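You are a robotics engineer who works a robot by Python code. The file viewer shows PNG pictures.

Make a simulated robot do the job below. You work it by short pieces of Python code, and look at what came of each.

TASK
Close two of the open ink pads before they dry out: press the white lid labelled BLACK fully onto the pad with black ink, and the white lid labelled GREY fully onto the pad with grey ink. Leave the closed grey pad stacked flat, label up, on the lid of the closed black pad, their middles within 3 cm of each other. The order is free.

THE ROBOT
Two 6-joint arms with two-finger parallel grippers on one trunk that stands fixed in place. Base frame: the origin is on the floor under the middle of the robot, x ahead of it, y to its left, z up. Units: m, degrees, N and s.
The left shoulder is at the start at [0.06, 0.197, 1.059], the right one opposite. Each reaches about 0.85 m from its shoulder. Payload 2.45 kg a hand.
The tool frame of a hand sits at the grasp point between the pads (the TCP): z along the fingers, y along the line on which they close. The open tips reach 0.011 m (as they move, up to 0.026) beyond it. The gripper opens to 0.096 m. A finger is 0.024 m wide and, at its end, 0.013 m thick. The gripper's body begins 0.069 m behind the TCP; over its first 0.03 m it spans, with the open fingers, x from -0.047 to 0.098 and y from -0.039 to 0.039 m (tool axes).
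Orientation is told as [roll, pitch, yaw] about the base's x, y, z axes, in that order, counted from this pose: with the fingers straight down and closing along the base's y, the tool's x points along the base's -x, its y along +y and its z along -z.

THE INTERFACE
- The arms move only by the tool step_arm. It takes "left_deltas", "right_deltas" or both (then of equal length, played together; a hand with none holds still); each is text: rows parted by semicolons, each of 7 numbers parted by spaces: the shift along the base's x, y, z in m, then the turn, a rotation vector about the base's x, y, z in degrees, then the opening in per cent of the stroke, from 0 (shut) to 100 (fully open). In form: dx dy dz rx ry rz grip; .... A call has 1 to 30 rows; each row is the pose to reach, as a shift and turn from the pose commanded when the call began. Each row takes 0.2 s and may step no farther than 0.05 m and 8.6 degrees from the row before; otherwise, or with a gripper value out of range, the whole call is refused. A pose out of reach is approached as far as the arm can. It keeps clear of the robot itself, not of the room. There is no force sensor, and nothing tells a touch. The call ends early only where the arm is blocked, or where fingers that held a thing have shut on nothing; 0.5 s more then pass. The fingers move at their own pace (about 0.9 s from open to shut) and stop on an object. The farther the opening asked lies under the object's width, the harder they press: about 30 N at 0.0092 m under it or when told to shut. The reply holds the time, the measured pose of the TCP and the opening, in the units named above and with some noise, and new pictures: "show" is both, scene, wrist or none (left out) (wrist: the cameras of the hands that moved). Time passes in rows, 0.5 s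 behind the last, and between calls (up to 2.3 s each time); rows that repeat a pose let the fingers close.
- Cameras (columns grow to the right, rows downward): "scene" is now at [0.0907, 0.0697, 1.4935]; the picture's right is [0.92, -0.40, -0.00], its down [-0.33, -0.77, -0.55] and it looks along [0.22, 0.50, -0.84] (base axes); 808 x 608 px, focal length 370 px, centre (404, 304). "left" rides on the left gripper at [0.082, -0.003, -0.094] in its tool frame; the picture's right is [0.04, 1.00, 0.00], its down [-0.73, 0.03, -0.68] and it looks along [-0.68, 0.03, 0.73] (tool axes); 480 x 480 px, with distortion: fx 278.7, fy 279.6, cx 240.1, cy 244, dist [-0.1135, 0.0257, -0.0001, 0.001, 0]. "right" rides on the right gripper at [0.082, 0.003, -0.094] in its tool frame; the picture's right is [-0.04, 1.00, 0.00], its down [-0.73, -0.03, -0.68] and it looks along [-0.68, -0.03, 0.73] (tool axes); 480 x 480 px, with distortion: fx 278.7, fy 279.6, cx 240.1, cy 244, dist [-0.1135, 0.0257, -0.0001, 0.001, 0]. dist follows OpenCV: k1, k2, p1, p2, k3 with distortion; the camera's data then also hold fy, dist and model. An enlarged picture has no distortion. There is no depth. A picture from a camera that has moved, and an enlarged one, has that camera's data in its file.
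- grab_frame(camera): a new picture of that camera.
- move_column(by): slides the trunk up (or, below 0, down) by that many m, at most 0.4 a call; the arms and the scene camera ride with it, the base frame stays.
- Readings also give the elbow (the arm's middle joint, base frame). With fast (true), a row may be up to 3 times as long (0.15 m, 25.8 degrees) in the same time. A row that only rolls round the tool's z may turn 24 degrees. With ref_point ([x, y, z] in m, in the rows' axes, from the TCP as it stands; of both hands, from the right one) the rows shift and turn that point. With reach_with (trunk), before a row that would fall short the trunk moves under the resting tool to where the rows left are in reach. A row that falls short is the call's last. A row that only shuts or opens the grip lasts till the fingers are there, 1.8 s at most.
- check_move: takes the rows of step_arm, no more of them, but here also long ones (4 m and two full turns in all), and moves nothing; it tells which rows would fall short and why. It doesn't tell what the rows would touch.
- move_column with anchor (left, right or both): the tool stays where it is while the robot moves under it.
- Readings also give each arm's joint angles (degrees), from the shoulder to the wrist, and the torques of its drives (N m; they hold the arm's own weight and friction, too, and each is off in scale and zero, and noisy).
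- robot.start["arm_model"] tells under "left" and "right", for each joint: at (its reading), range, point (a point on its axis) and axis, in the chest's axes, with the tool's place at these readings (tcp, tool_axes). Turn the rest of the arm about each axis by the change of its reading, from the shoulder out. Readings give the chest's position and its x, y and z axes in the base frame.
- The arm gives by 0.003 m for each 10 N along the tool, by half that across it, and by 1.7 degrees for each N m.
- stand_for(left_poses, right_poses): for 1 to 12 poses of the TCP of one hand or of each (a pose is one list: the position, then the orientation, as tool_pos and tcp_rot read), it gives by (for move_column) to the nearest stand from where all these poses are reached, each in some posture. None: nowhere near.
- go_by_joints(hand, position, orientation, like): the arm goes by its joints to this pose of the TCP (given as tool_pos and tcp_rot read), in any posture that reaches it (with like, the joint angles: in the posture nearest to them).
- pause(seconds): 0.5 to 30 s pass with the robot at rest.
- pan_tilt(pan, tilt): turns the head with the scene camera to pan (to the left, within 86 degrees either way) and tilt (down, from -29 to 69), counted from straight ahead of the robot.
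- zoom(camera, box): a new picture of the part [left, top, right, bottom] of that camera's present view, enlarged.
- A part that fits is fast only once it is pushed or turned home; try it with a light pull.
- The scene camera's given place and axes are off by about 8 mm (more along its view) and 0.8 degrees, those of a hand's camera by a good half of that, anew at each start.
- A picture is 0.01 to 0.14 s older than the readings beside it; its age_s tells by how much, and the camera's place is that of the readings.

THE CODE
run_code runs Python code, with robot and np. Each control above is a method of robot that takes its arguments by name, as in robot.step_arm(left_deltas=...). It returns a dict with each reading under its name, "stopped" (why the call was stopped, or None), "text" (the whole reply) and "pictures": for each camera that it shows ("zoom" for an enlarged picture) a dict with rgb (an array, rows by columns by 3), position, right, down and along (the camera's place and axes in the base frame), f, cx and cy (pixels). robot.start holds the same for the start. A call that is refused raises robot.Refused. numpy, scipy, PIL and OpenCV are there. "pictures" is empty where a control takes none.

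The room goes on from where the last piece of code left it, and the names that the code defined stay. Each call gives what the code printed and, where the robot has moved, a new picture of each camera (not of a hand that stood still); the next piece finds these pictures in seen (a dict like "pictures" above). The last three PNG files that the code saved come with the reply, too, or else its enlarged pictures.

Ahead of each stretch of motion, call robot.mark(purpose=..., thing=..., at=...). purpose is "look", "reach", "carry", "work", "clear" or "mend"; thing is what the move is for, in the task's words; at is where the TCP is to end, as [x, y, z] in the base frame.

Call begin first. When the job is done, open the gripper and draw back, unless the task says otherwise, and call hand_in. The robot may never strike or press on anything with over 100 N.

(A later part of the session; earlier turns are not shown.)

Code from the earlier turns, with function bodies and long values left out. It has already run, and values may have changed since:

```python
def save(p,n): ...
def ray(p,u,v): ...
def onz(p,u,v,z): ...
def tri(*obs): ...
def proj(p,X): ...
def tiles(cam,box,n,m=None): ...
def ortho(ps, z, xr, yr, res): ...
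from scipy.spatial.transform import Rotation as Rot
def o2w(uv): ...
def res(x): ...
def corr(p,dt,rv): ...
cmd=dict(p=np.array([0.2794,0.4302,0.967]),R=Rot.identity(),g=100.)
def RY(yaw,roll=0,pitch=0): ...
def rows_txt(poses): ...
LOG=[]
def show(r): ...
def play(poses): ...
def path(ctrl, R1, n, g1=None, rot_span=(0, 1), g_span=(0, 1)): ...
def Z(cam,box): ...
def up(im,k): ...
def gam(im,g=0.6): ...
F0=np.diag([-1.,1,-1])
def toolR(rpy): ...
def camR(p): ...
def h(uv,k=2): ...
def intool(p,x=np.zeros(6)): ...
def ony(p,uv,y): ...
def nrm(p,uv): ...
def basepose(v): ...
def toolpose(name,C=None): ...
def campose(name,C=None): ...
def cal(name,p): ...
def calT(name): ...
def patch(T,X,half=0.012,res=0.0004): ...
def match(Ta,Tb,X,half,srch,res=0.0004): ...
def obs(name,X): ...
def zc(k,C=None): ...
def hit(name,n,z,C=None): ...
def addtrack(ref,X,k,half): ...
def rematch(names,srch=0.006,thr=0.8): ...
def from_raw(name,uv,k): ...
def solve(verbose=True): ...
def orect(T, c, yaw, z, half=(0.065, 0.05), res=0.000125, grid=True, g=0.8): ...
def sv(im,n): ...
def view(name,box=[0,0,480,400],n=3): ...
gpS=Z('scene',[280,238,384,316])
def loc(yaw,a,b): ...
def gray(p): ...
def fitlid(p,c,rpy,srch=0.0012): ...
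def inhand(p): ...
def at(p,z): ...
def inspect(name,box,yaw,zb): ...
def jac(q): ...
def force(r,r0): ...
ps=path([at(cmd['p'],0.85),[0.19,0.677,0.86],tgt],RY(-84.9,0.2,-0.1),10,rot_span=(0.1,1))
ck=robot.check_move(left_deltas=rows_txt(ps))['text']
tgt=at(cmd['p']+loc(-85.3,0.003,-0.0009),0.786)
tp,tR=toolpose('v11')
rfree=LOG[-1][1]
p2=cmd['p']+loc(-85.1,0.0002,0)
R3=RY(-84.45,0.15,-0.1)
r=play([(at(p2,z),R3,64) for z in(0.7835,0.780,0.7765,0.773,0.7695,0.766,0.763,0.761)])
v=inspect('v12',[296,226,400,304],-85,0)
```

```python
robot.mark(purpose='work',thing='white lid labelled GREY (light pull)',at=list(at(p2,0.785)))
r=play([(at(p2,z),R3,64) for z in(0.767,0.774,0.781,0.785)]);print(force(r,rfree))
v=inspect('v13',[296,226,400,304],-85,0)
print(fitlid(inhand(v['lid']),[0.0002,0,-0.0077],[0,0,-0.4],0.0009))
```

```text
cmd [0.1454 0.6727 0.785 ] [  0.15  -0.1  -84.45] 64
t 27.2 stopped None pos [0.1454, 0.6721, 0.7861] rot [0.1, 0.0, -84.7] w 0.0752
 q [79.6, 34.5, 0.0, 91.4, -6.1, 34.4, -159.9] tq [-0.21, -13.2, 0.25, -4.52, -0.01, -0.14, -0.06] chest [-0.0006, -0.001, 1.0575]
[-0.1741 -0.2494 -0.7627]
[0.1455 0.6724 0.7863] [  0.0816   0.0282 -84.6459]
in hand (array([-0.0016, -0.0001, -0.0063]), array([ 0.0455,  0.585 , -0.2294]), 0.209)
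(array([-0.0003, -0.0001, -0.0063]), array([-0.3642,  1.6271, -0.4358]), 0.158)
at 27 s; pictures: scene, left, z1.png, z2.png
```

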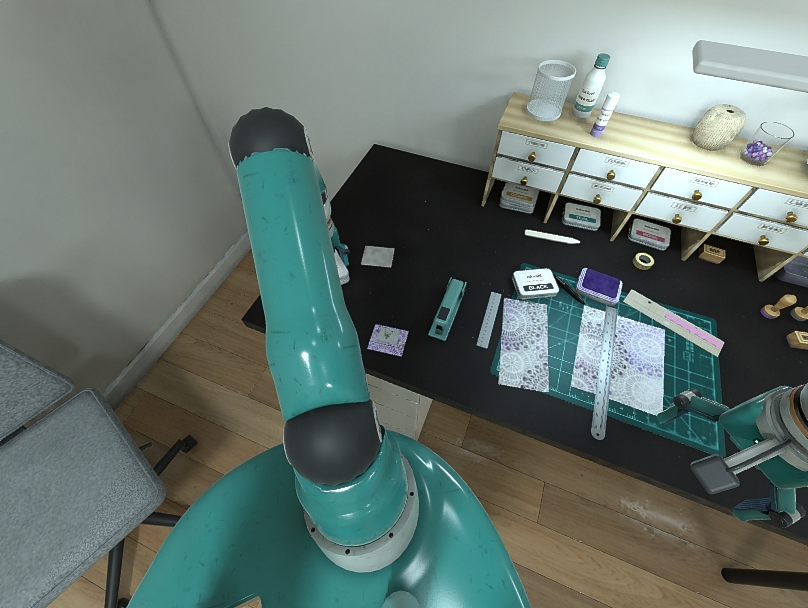

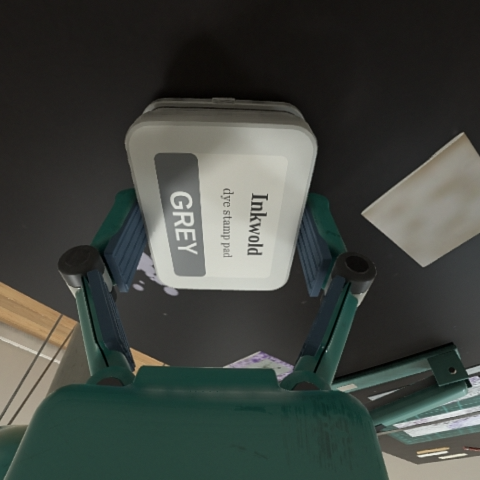

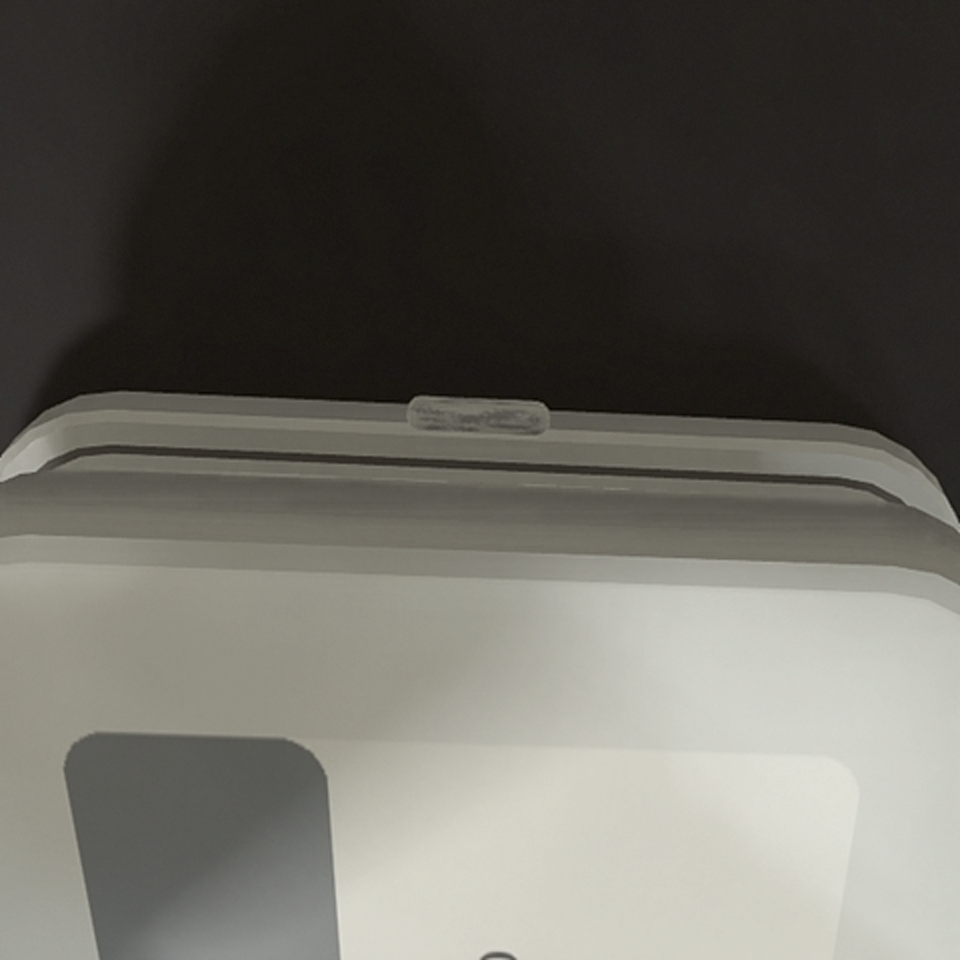

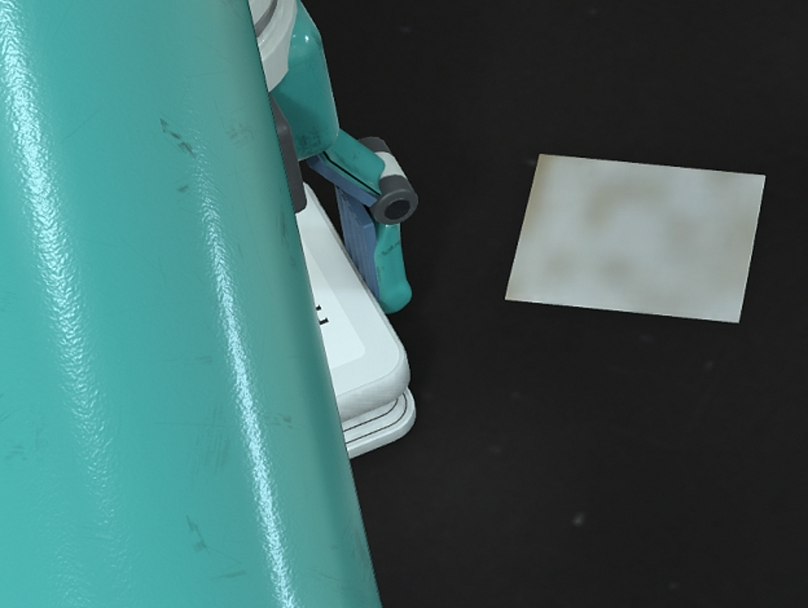

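```python
for z0 in(-0.005,-0.006,-0.007):
  for r0 in (-1.5,0):
    print(fitlid(inhand(v['lid']),[0.0003,0,z0],[r0,0,-0.4],0.0008))
tp,tR=toolpose('v13')
e=Z('left',[120,10,330,220])
sv(orect([cal('v13',e)],tp,-85.1,zc('t')+0.0048,g=0.6),'z1.png')
sv(orect([inhand(v['lid'])],(0,0),0,-0.006),'z2.png')
```

```text
(array([ 0.0006, -0.0001, -0.006 ]), array([ 0.0096, -1.8036,  0.1709]), 0.109)
(array([ 0.0002, -0.0001, -0.0062]), array([-0.167 , -0.1635, -0.1027]), 0.031)
(array([ 0.0002, -0.0001, -0.0063]), array([-0.1595, -0.1923, -0.0784]), 0.034)
(array([ 0.0002, -0.0001, -0.0063]), array([-0.1588, -0.1907, -0.0793]), 0.034)
(array([ 0.0002, -0.0001, -0.0062]), array([-0.1504, -0.192 , -0.0773]), 0.035)
(array([ 0.0002, -0.0001, -0.0062]), array([-0.1514, -0.1896, -0.0771]), 0.035)
at 27 s; pictures: z1.png, z2.png
```

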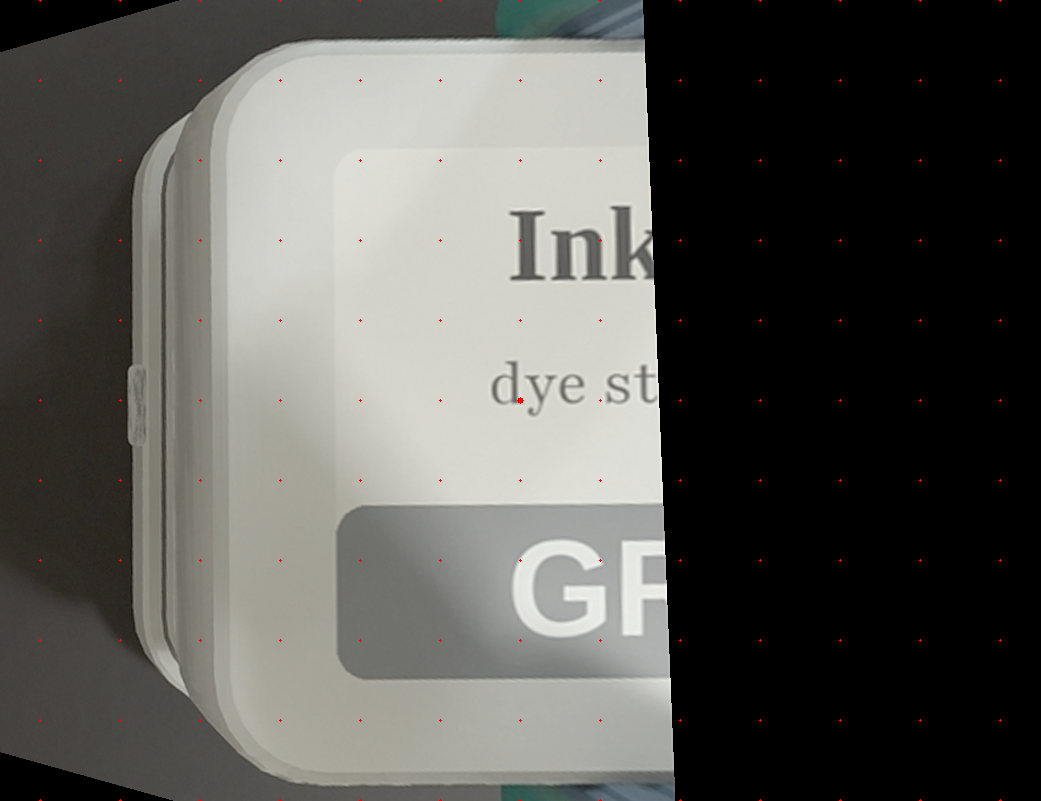

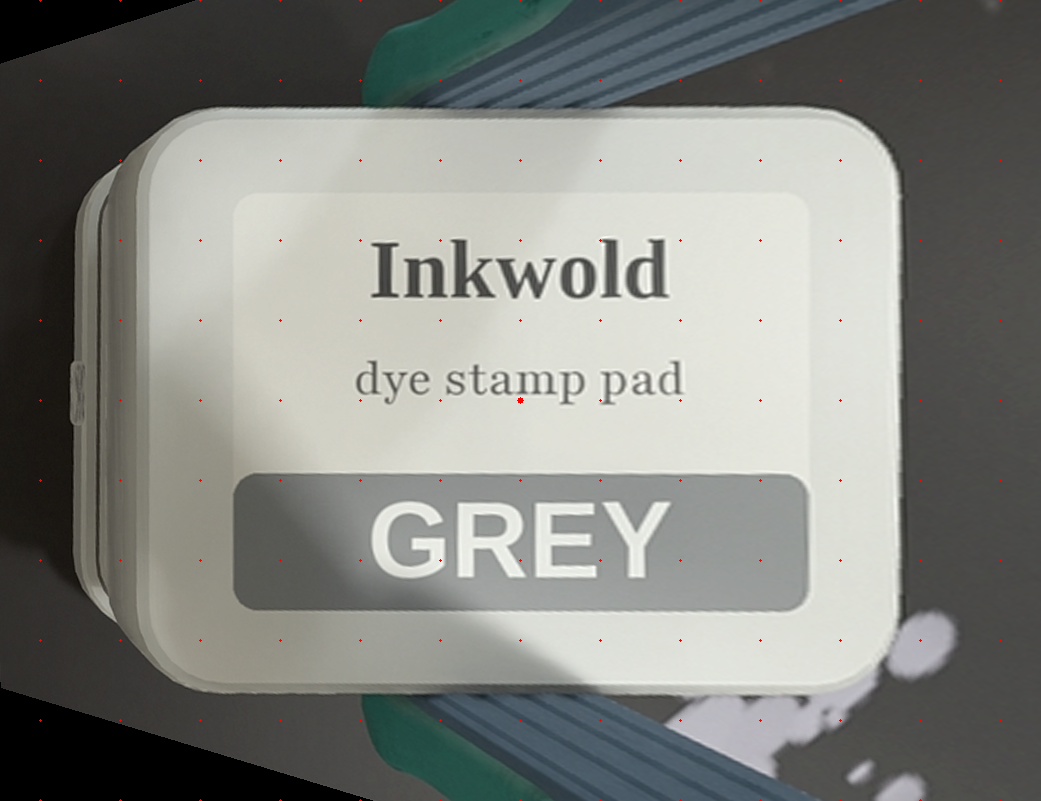

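```python
p2=cmd['p']+loc(-85.1,0.0011,-0.0005);R3=RY(-84.75,0.2,0.05)
robot.mark(purpose='mend',thing='white lid labelled GREY',at=list(at(p2,0.7713)))
r=play([(at(p2,z),R3,64) for z in(0.793,0.803,0.806,0.800,0.790,0.783,0.778,0.774,0.7713)]);print(force(r,rfree))
v=inspect('v14',[296,226,400,304],-85,0)
print(fitlid(inhand(v['lid']),[0.0002,0,-0.0062],[0,0,-0.1],0.0008))
```

```text
cmd [0.145  0.6716 0.7713] [  0.2    0.05 -84.75] 64
t 29.2 stopped None pos [0.1454, 0.6724, 0.774] rot [0.0, 0.1, -84.7] w 0.0752
 q [79.6, 36.1, 0.0, 91.0, -6.5, 33.3, -159.5] tq [-0.34, -11.94, 0.26, -3.7, 0.12, -0.37, -0.06] chest [0.0011, -0.001, 1.0568]
[ 0.1944 -0.664  -3.2996]
[0.1457 0.673  0.7743] [  0.0342   0.071  -84.6746]
in hand (array([-0.0018, -0.0001, -0.0063]), array([-0.4469,  1.5546, -0.368 ]), 0.197)
(array([ 0.0002, -0.0001, -0.0062]), array([-0.169 , -0.1865, -0.0869]), 0.033)
at 29 s; pictures: scene, left, z1.png, z2.png
```

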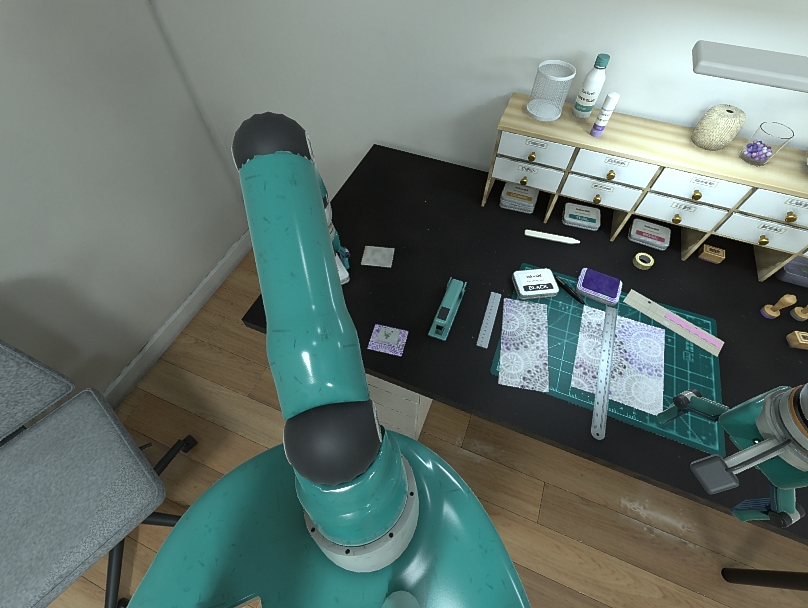

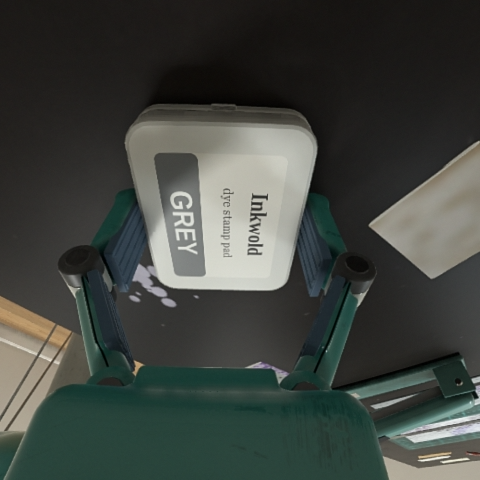

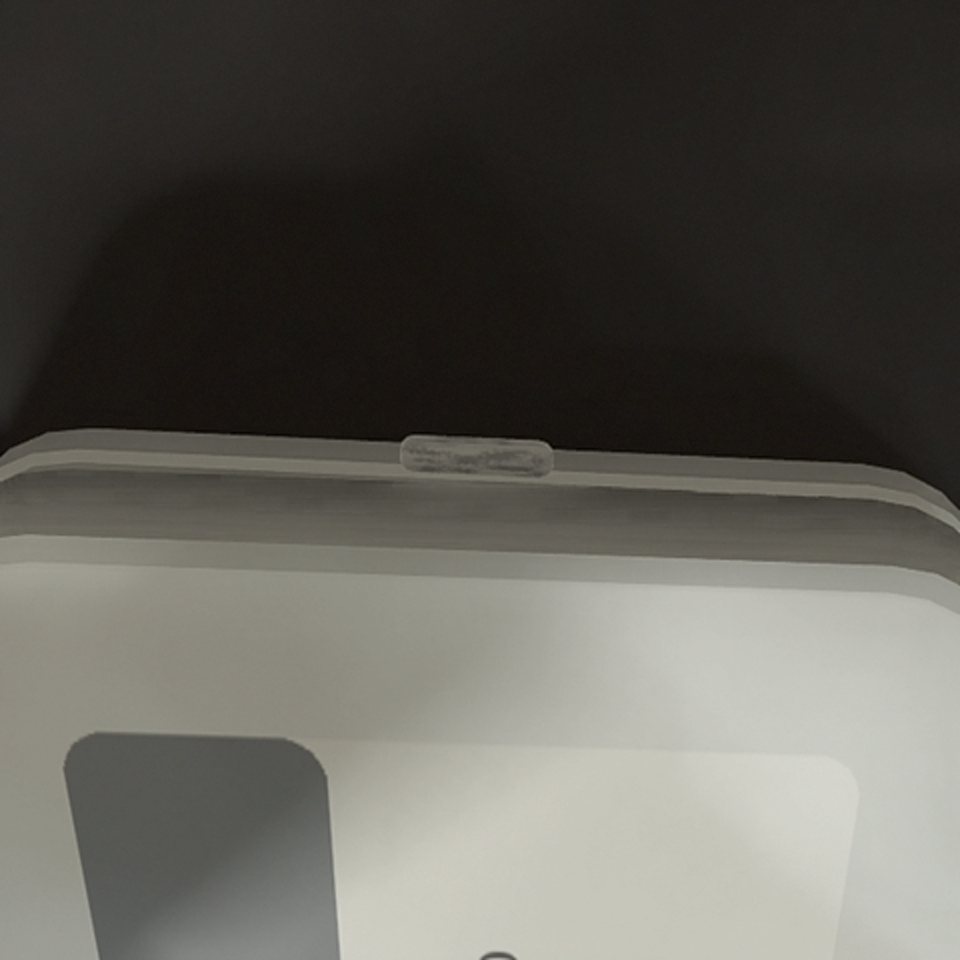

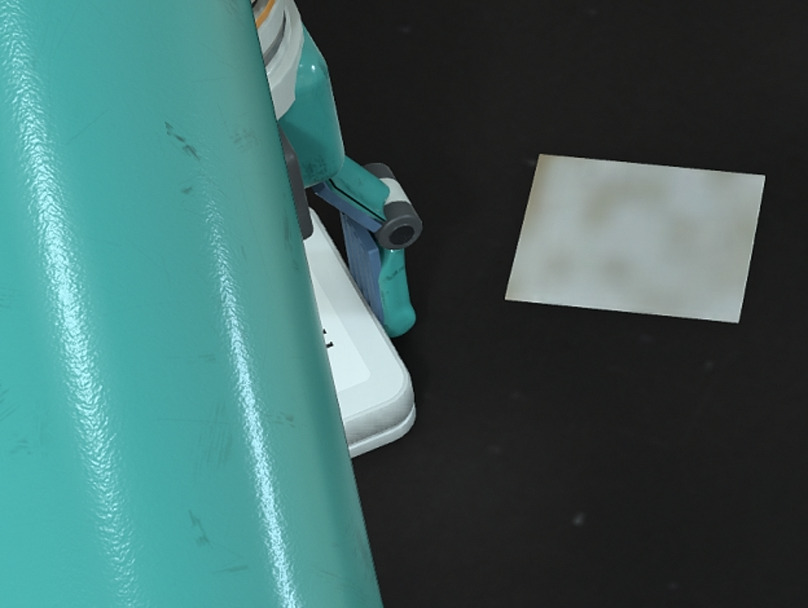

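```python
robot.mark(purpose='reach',thing='top of the white lid labelled GREY',at=list(at(p2,0.799)))
r=play([(at(p2,0.7713),R3,86),(at(p2,0.779),R3,86),(at(p2,0.792),R3,86),(at(p2,0.801),R3,84),(at(p2,0.804),R3,66),(at(p2,0.804),R3,48),(at(p2,0.802),R3,31),(at(p2,0.799),R3,18)])
rfree2=r
v=view('v15',n=1);e=Z('left',[150,30,300,180]);sv(gam(up(e['rgb'],2),0.7),'z1.png')
tp,tR=toolpose('v15');sv(orect([cal('v15',Z('left',[110,50,350,290]))],tp,-84.8,0.7675),'z3.png');save(Z('scene',[296,226,400,304]),'z2.png')
```

```text
cmd [0.145  0.6716 0.799 ] [  0.2    0.05 -84.75] 18
t 32.3 stopped None pos [0.1451, 0.6709, 0.7987] rot [0.2, 0.0, -84.7] w 0.0172
 q [79.5, 32.7, 0.0, 92.2, -5.7, 35.5, -160.2] tq [-0.59, -13.44, 0.31, -5.03, -0.08, -0.15, -0.02] chest [0.0012, -0.0005, 1.0566]
at 32 s; pictures: scene, left, z1.png, z3.png, z2.png
```

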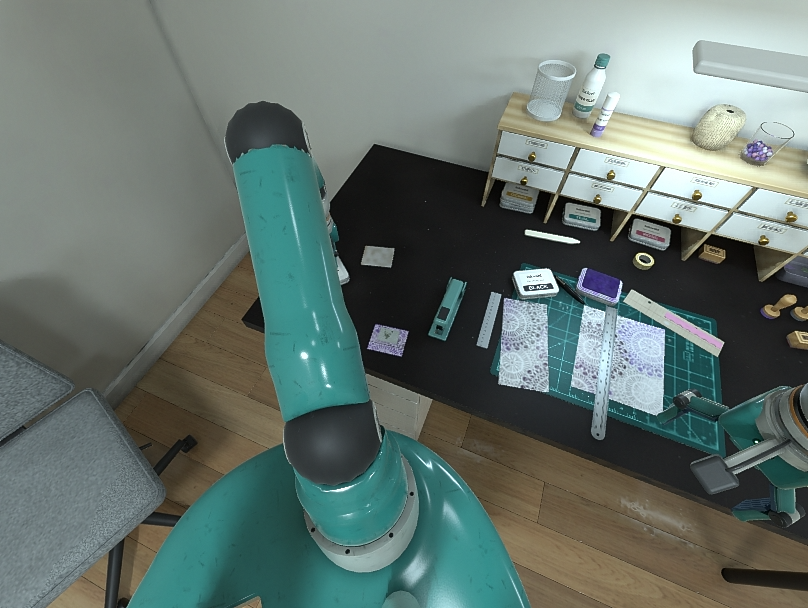

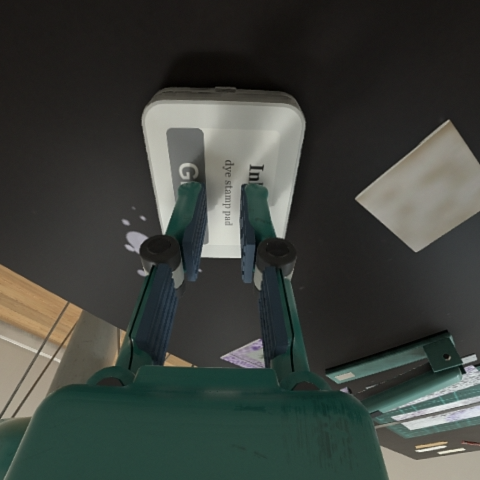

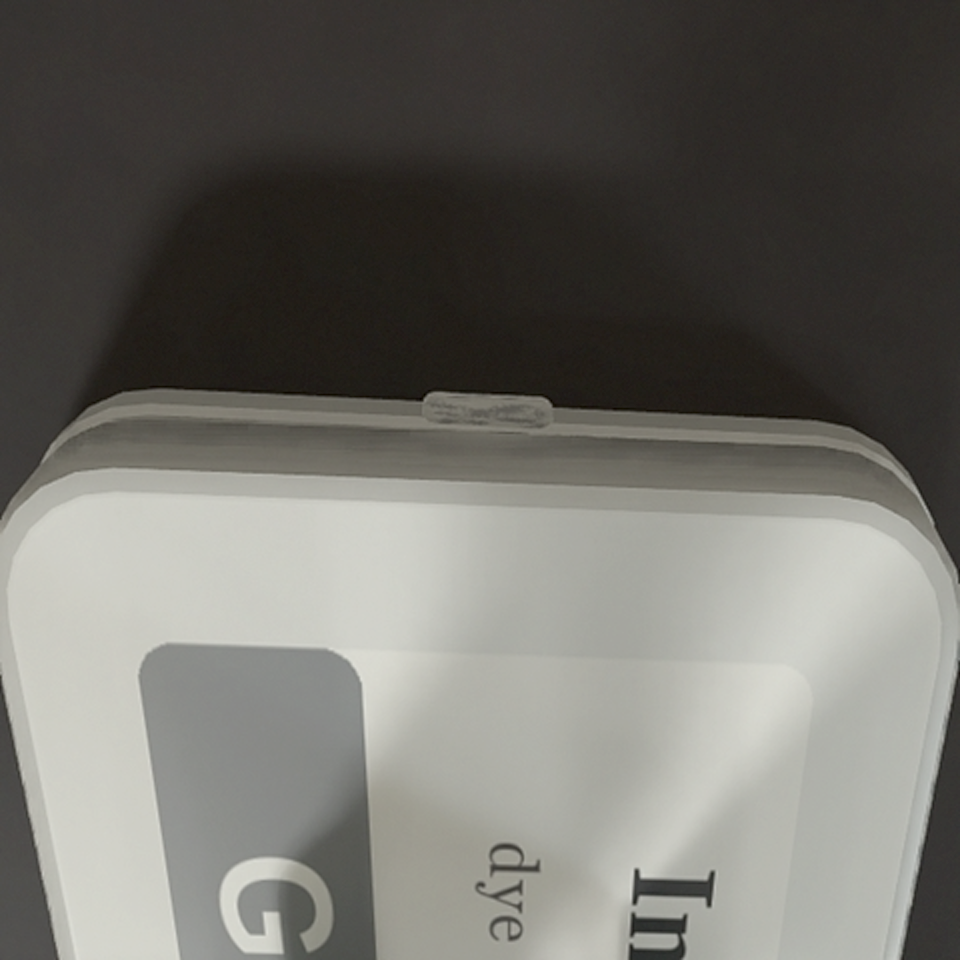

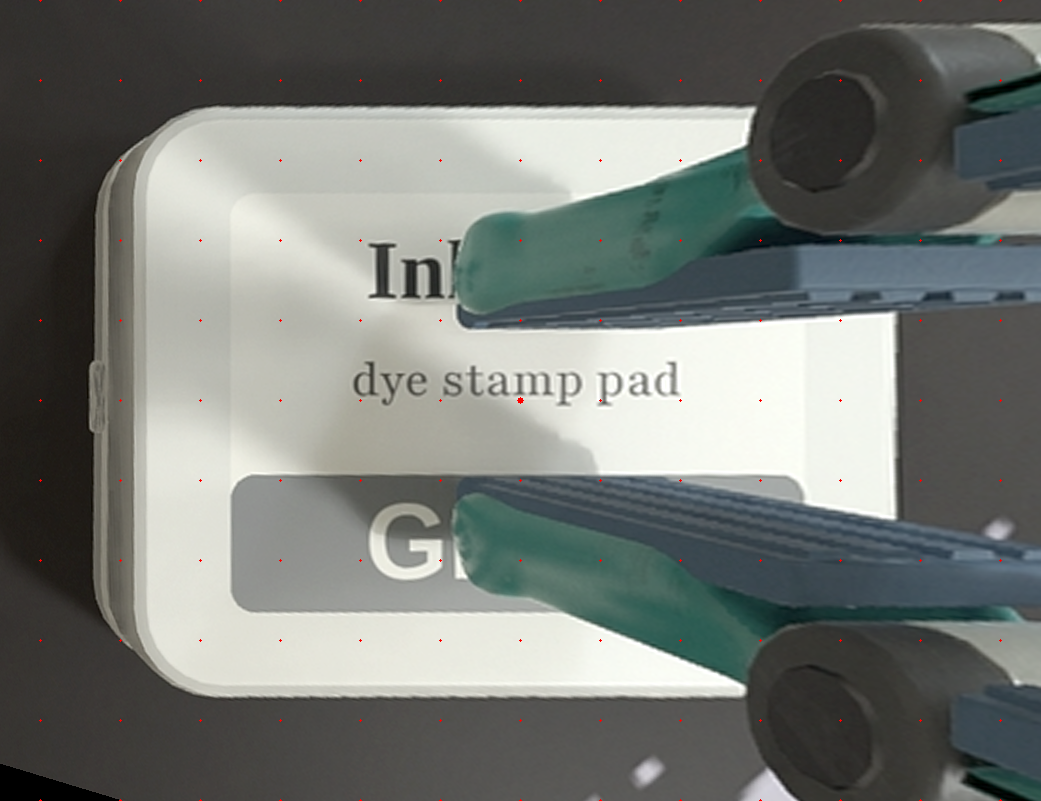

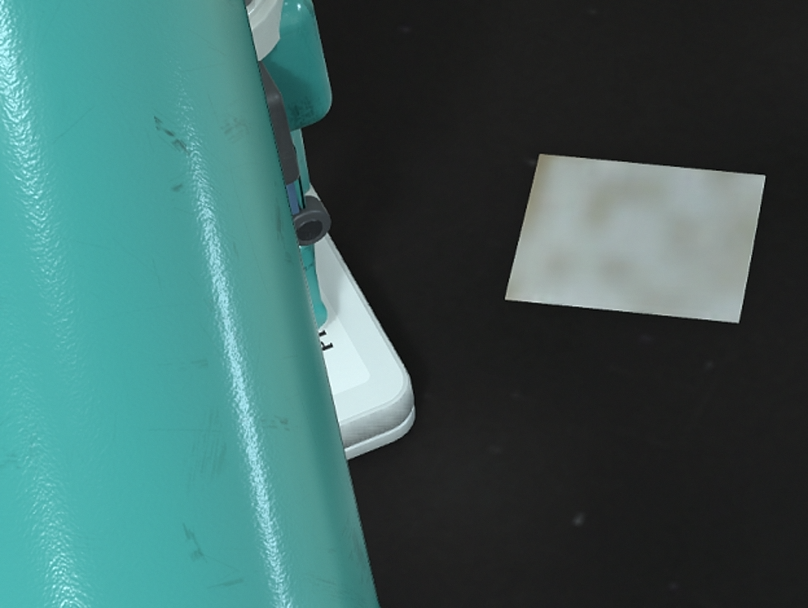

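```python
robot.mark(purpose='work',thing='white lid labelled GREY',at=list(at(p2,0.771)))
r=play([(at(p2,z),R3,18) for z in(0.795,0.791,0.786,0.781,0.777,0.7735,0.771)]);print(force(r,rfree2))
e=Z('left',[150,30,300,180]);sv(gam(up(e['rgb'],2),0.7),'z1.png');save(Z('scene',[296,226,400,304]),'z2.png')
```

```text
cmd [0.145  0.6716 0.771 ] [  0.2    0.05 -84.75] 18
t 33.8 stopped None pos [0.1463, 0.6725, 0.7937] rot [0.5, 0.5, -84.8] w 0.0187
 q [79.7, 34.2, 0.0, 91.2, -5.5, 34.6, -160.6] tq [1.56, 1.28, 0.3, 0.97, -0.34, -1.56, -0.06] chest [-0.0008, -0.005, 1.0577]
[ -1.7645   2.398  -32.2506]
at 34 s; pictures: scene, right, left, z1.png, z2.png
```

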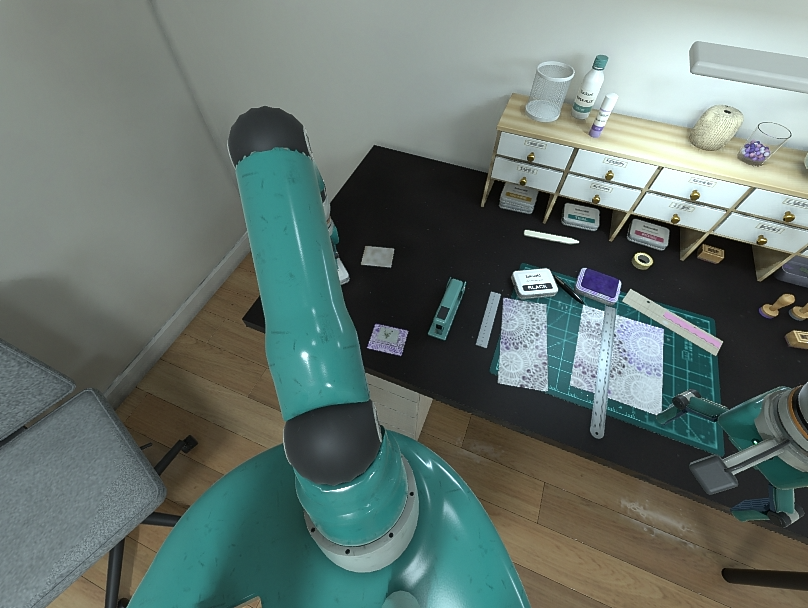

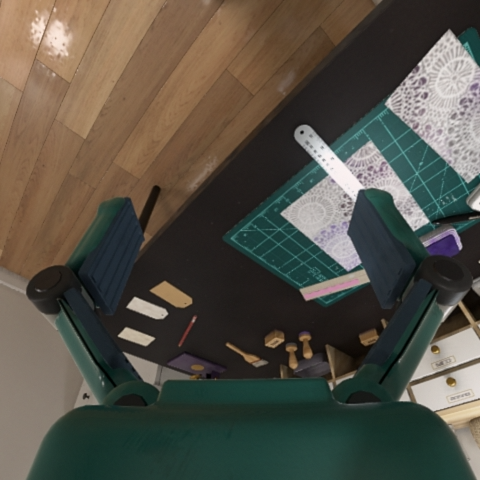

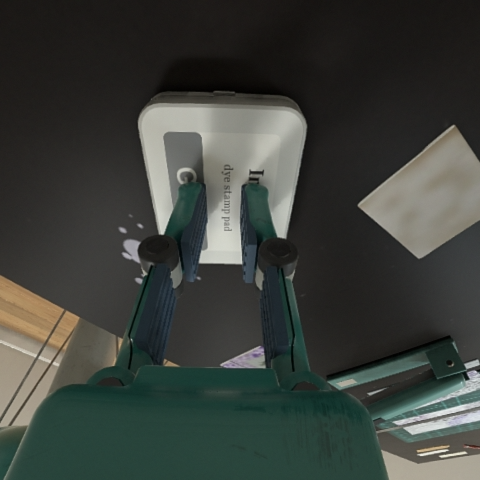

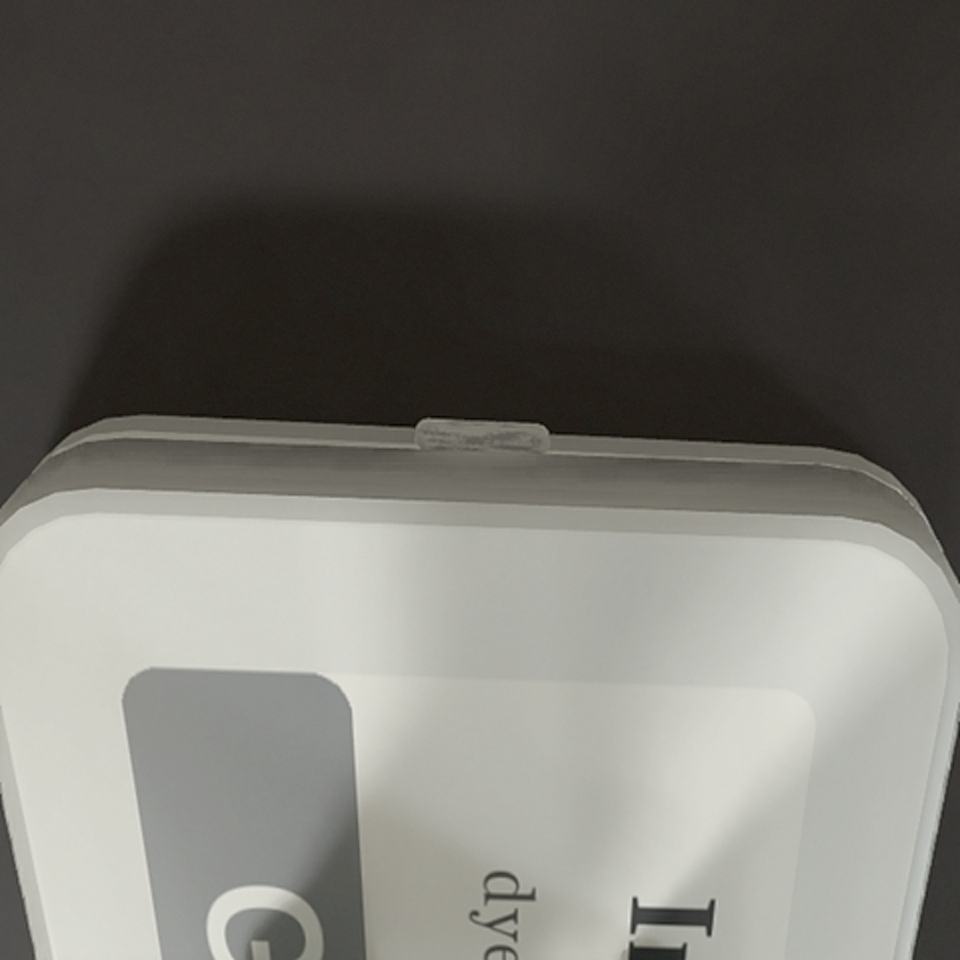

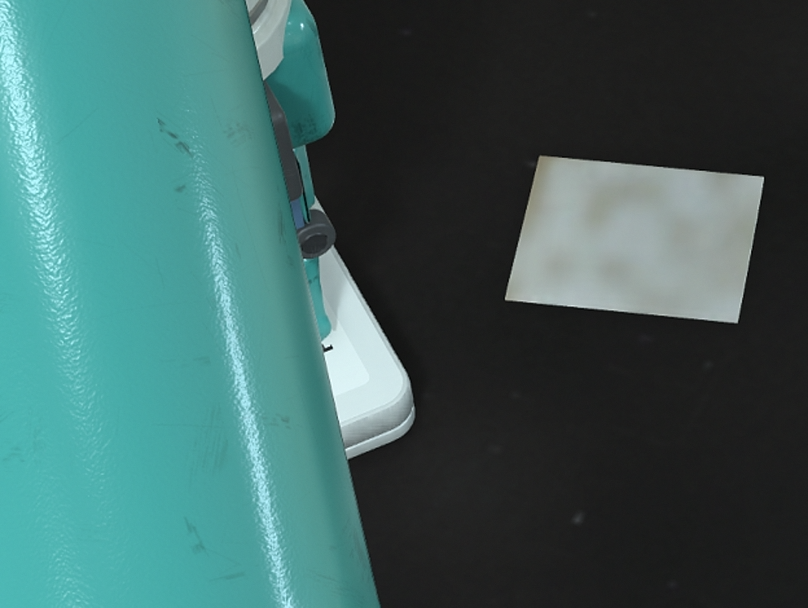

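```python
robot.mark(purpose='reach',thing='closed grey pad, by its lid',at=list(at(p2,0.792)))
r=play([(at(p2,z),R3,g) for z,g in((0.779,18),(0.790,18),(0.799,18),(0.803,36),(0.803,54),(0.801,72),(0.797,88),(0.792,88))])
v=view('v16',n=1);e=Z('left',[150,30,300,180]);sv(gam(up(e['rgb'],2),0.7),'z1.png');save(Z('scene',[296,226,400,304]),'z2.png')
v['lid']=Z('left',[110,50,350,290])
def bestfit(p,zs,c=(0,0)):
    return min((fitlid(inhand(p),[c[0]+dx,c[1]+dy,z],[0,0,-0.2],0.0008) for z in zs for dx in(-0.001,0,0.001) for dy in(-0.001,0,0.001)),key=lambda a:a[2])
print(bestfit(v['lid'],(-0.025,-0.0265)),toolpose('v16')[0])
```

```text
cmd [0.145  0.6716 0.792 ] [  0.2    0.05 -84.75] 88
t 35.9 stopped None pos [0.1468, 0.6727, 0.7938] rot [0.2, 0.0, -84.8] w 0.0841
 q [79.6, 33.6, 0.0, 91.8, -5.8, 35.0, -160.2] tq [-0.49, -13.74, 0.29, -4.74, -0.1, -0.14, 0.01] chest [-0.0001, 0.0005, 1.0574]
(array([-0.0005, -0.0012, -0.0266]), array([-0.393 ,  0.2334, -0.1949]), 0.037) [0.1461 0.673  0.7937]
at 36 s; pictures: scene, right, left, z1.png, z2.png
```

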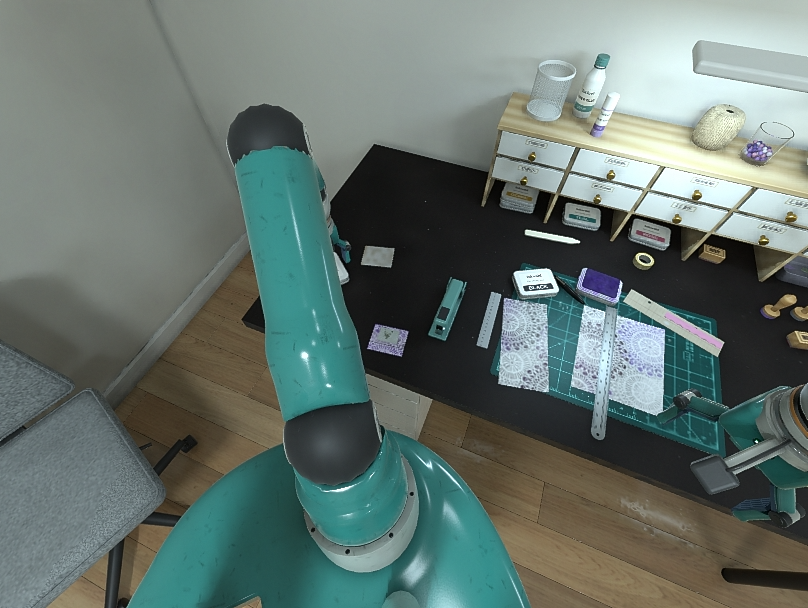

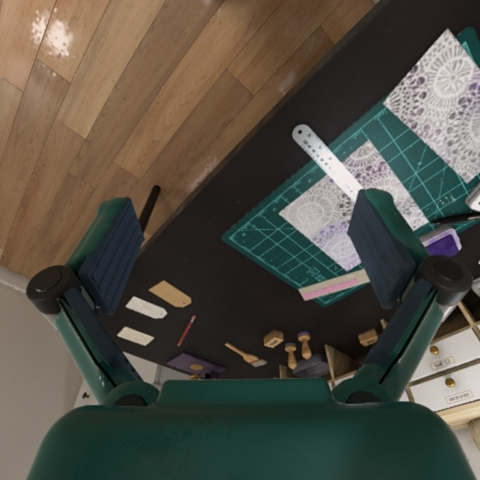

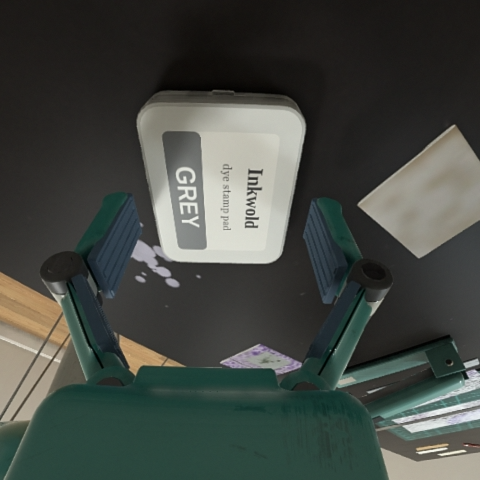

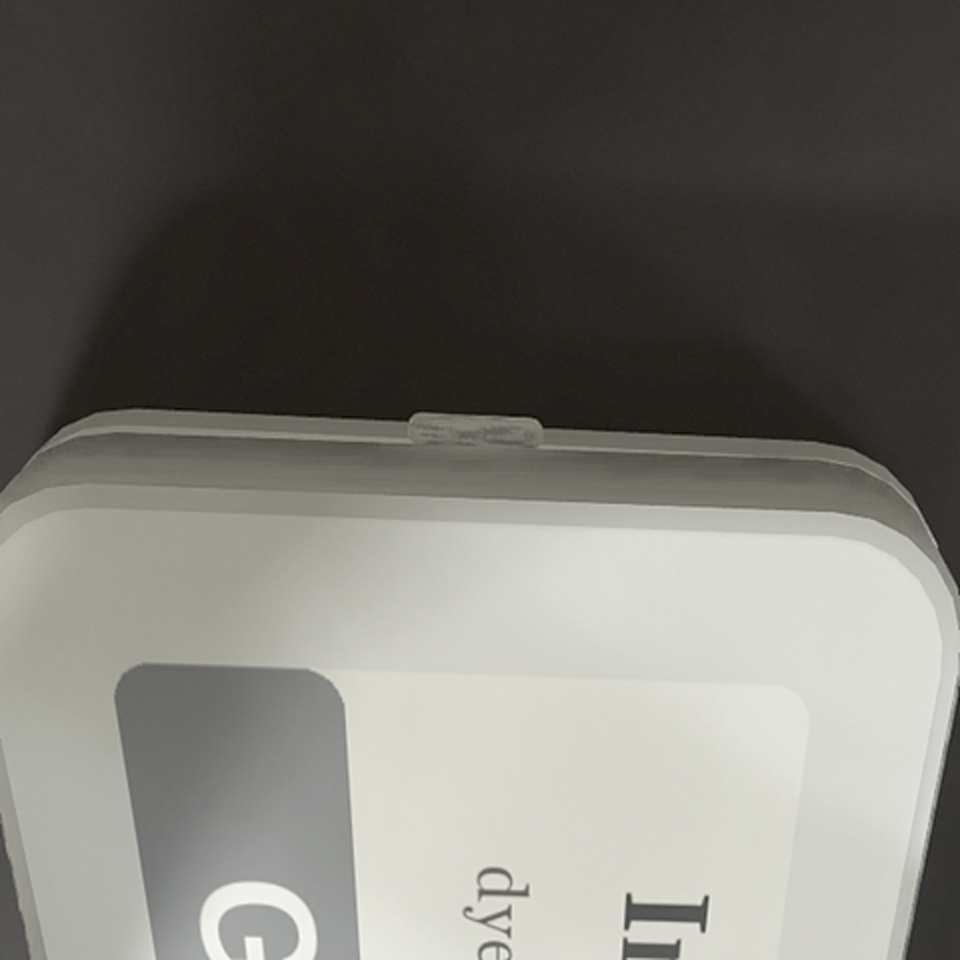

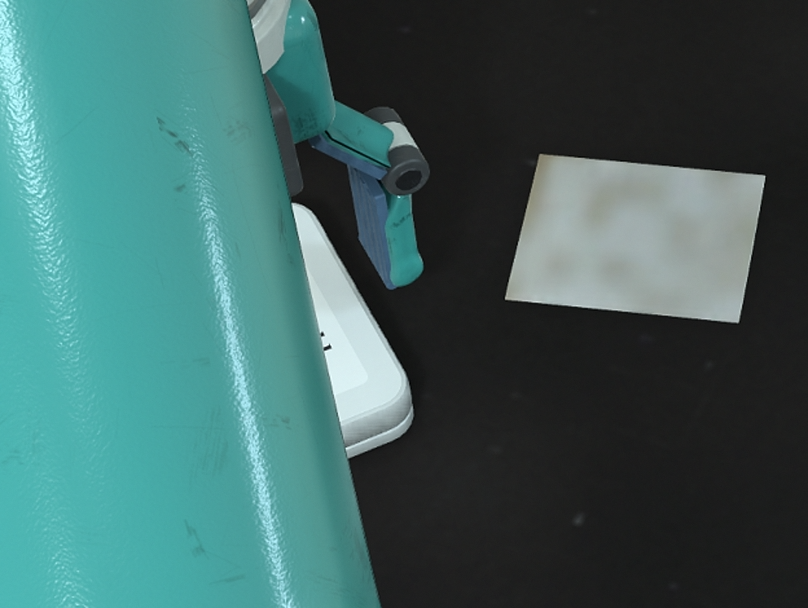

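```python
p3=at(p2+loc(-84.8,-0.0005,-0.001),0.7756);R4=RY(-84.75)
robot.mark(purpose='reach',thing='closed grey pad, by its lid',at=list(p3))
ps=path([p3],R4,3,g1=84);ps.append((p3,R4,64));r=play(ps)
robot.mark(purpose='work',thing='white lid labelled GREY (light pull)',at=list(at(p3,0.788)))
r=play(path([at(p3,0.788)],R4,3))
v=view('v17',n=1);e=Z('left',[150,40,300,190]);sv(gam(up(e['rgb'],2),0.7),'z1.png');save(Z('scene',[296,226,400,304]),'z2.png')
v['lid']=Z('left',[110,70,350,310]);print(bestfit(v['lid'],(-0.0095,-0.0105)),toolpose('v17')[0])
```

```text
cmd [0.1439 0.672  0.7756] [  0.     0.   -84.75] 64
t 37.6 stopped None pos [0.1434, 0.6712, 0.777] rot [0.1, 0.0, -84.7] w 0.0754
 q [79.9, 35.8, 0.0, 91.2, -6.0, 33.4, -160.2] tq [-1.09, -13.3, 0.22, -4.91, -0.09, -0.04, 0.03] chest [-0.0001, 0.0004, 1.0574]
cmd [0.1439 0.672  0.788 ] [  0.     0.   -84.75] 64.0
t 38.6 stopped None pos [0.1437, 0.6721, 0.7896] rot [0.1, 0.0, -84.8] w 0.0749
 q [79.8, 34.0, 0.0, 91.7, -5.9, 34.6, -160.3] tq [-0.08, -13.75, 0.2, -4.86, -0.03, 0.01, -0.07] chest [-0.0001, 0.0005, 1.0574]
(array([-0.    , -0.0001, -0.0094]), array([-0.2891,  0.217 , -0.15  ]), 0.032) [0.1439 0.672  0.7893]
at 39 s; pictures: scene, left, z1.png, z2.png
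```

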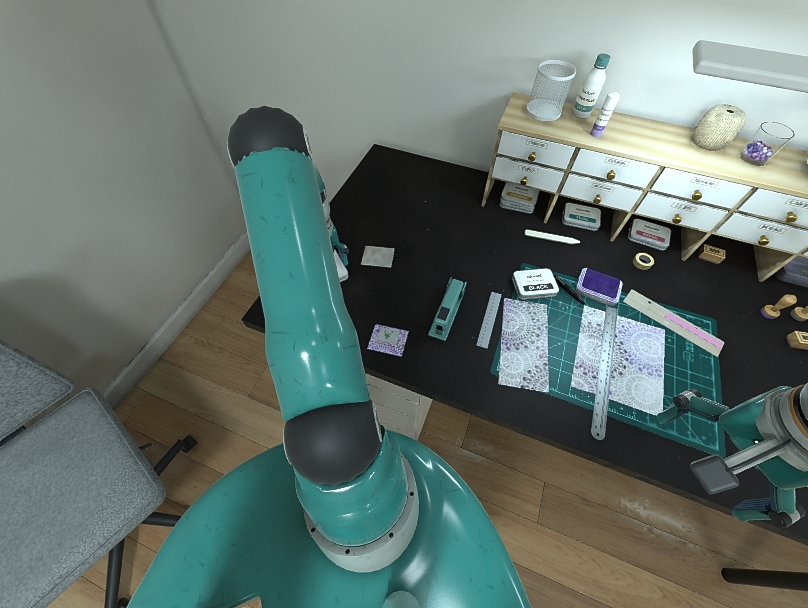

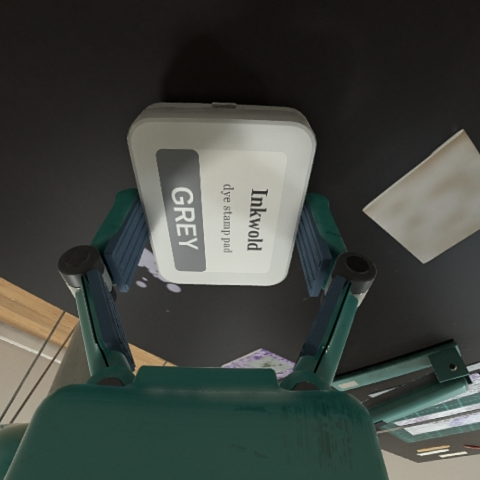

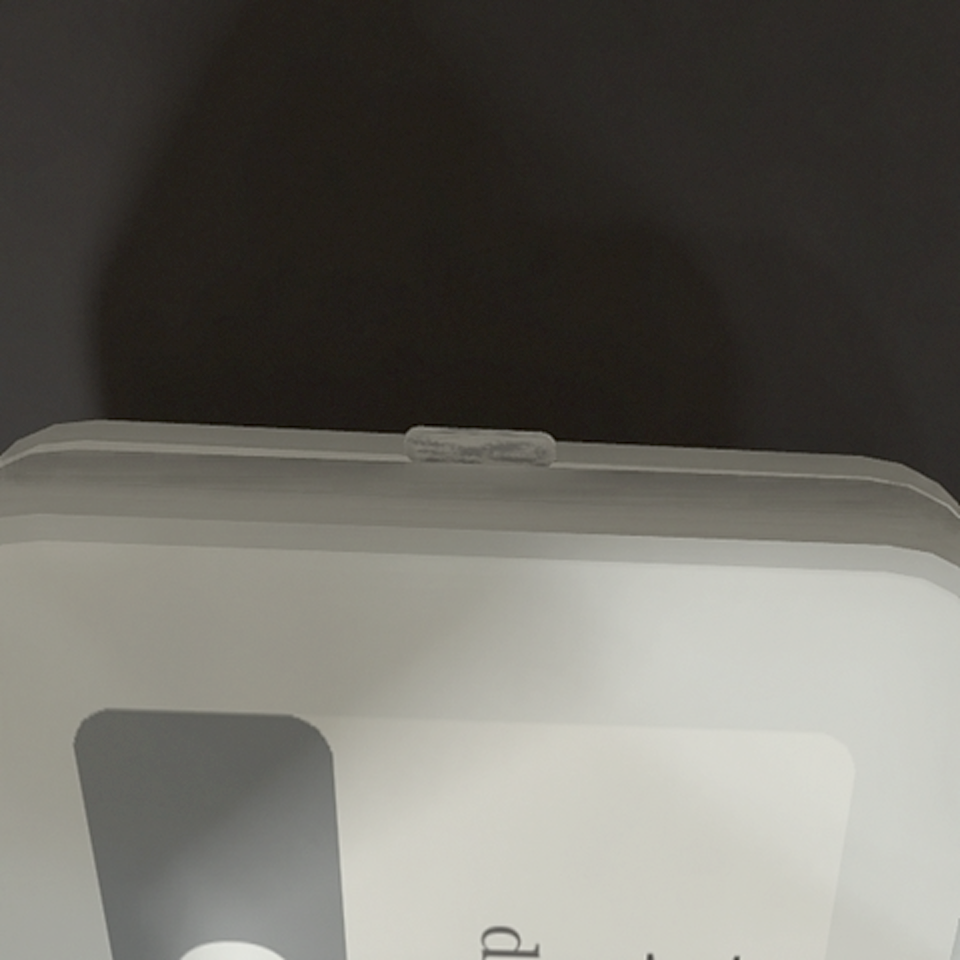

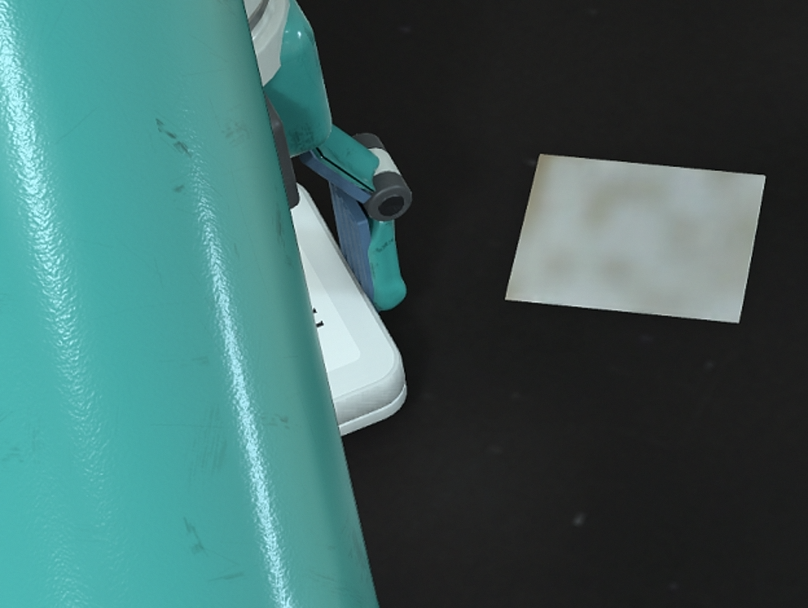

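```python
tgt=[0.5992,0.4368,0.812];R5=RY(-16.35,0.3,-0.2)
ps=path([at(p3,0.92),[0.38,0.58,0.92],[0.5992,0.4368,0.94],tgt],R5,21,rot_span=(0.05,0.9))
P=np.array([p[0] for p in ps]);print(P,np.linalg.norm(np.diff(P,axis=0),axis=1).max())
ck=robot.check_move(left_deltas=rows_txt(ps))['text'];print(ck);assert 'every row' in ck
robot.mark(purpose='carry',thing='closed grey pad',at=tgt)
r=play(ps);rfree=r
v=view('v18',n=1);tp,tR=toolpose('v18');e=Z('left',[120,10,330,220])
sv(orect([cal('v18',e)],tp,-16.5,0.7705),'z1.png');s=Z('scene',[484,232,588,310]);save(s,'z2.png')
print(bestfit(Z('left',[110,70,350,310]),(-0.0095,)),tp)
```

```text
[[0.144  0.672  0.7914]
 [0.1449 0.6716 0.8015]
 [0.149  0.67   0.8176]
 [0.1597 0.6656 0.8372]
 [0.1787 0.6575 0.8566]
 [0.2052 0.6459 0.8733]
 [0.2373 0.6313 0.8866]
 [0.2734 0.6144 0.8967]
 [0.3121 0.5956 0.904 ]
 [0.3522 0.5755 0.9086]
 [0.3927 0.5546 0.9106]
 [0.4326 0.5335 0.9101]
 [0.4707 0.5126 0.9068]
 [0.5061 0.4926 0.9005]
 [0.5376 0.4744 0.8909]
 [0.5639 0.4587 0.8773]
 [0.5831 0.447  0.8601]
 [0.594  0.4401 0.8414]
 [0.5982 0.4374 0.8255]
 [0.5991 0.4368 0.8154]
 [0.5992 0.4368 0.812 ]] 0.04563961076600777
every row is in reach
cmd [0.5992 0.4368 0.812 ] [  0.3   -0.2  -16.35] 64.0
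t 43.1 stopped None pos [0.5994, 0.4368, 0.8129] rot [0.4, -0.3, -16.5] w 0.0749
 q [23.4, 60.0, 0.0, 52.3, -21.4, 60.7, -30.4] tq [-5.08, -15.85, 0.25, -5.92, -0.07, -0.1, -0.02] chest [0.0003, 0.0005, 1.0574]
(array([-0.    , -0.0001, -0.0094]), array([-0.3455,  0.1974, -0.1363]), 0.025) [0.5991 0.4373 0.8126]
at 43 s; pictures: scene, left, z1.png, z2.png
```

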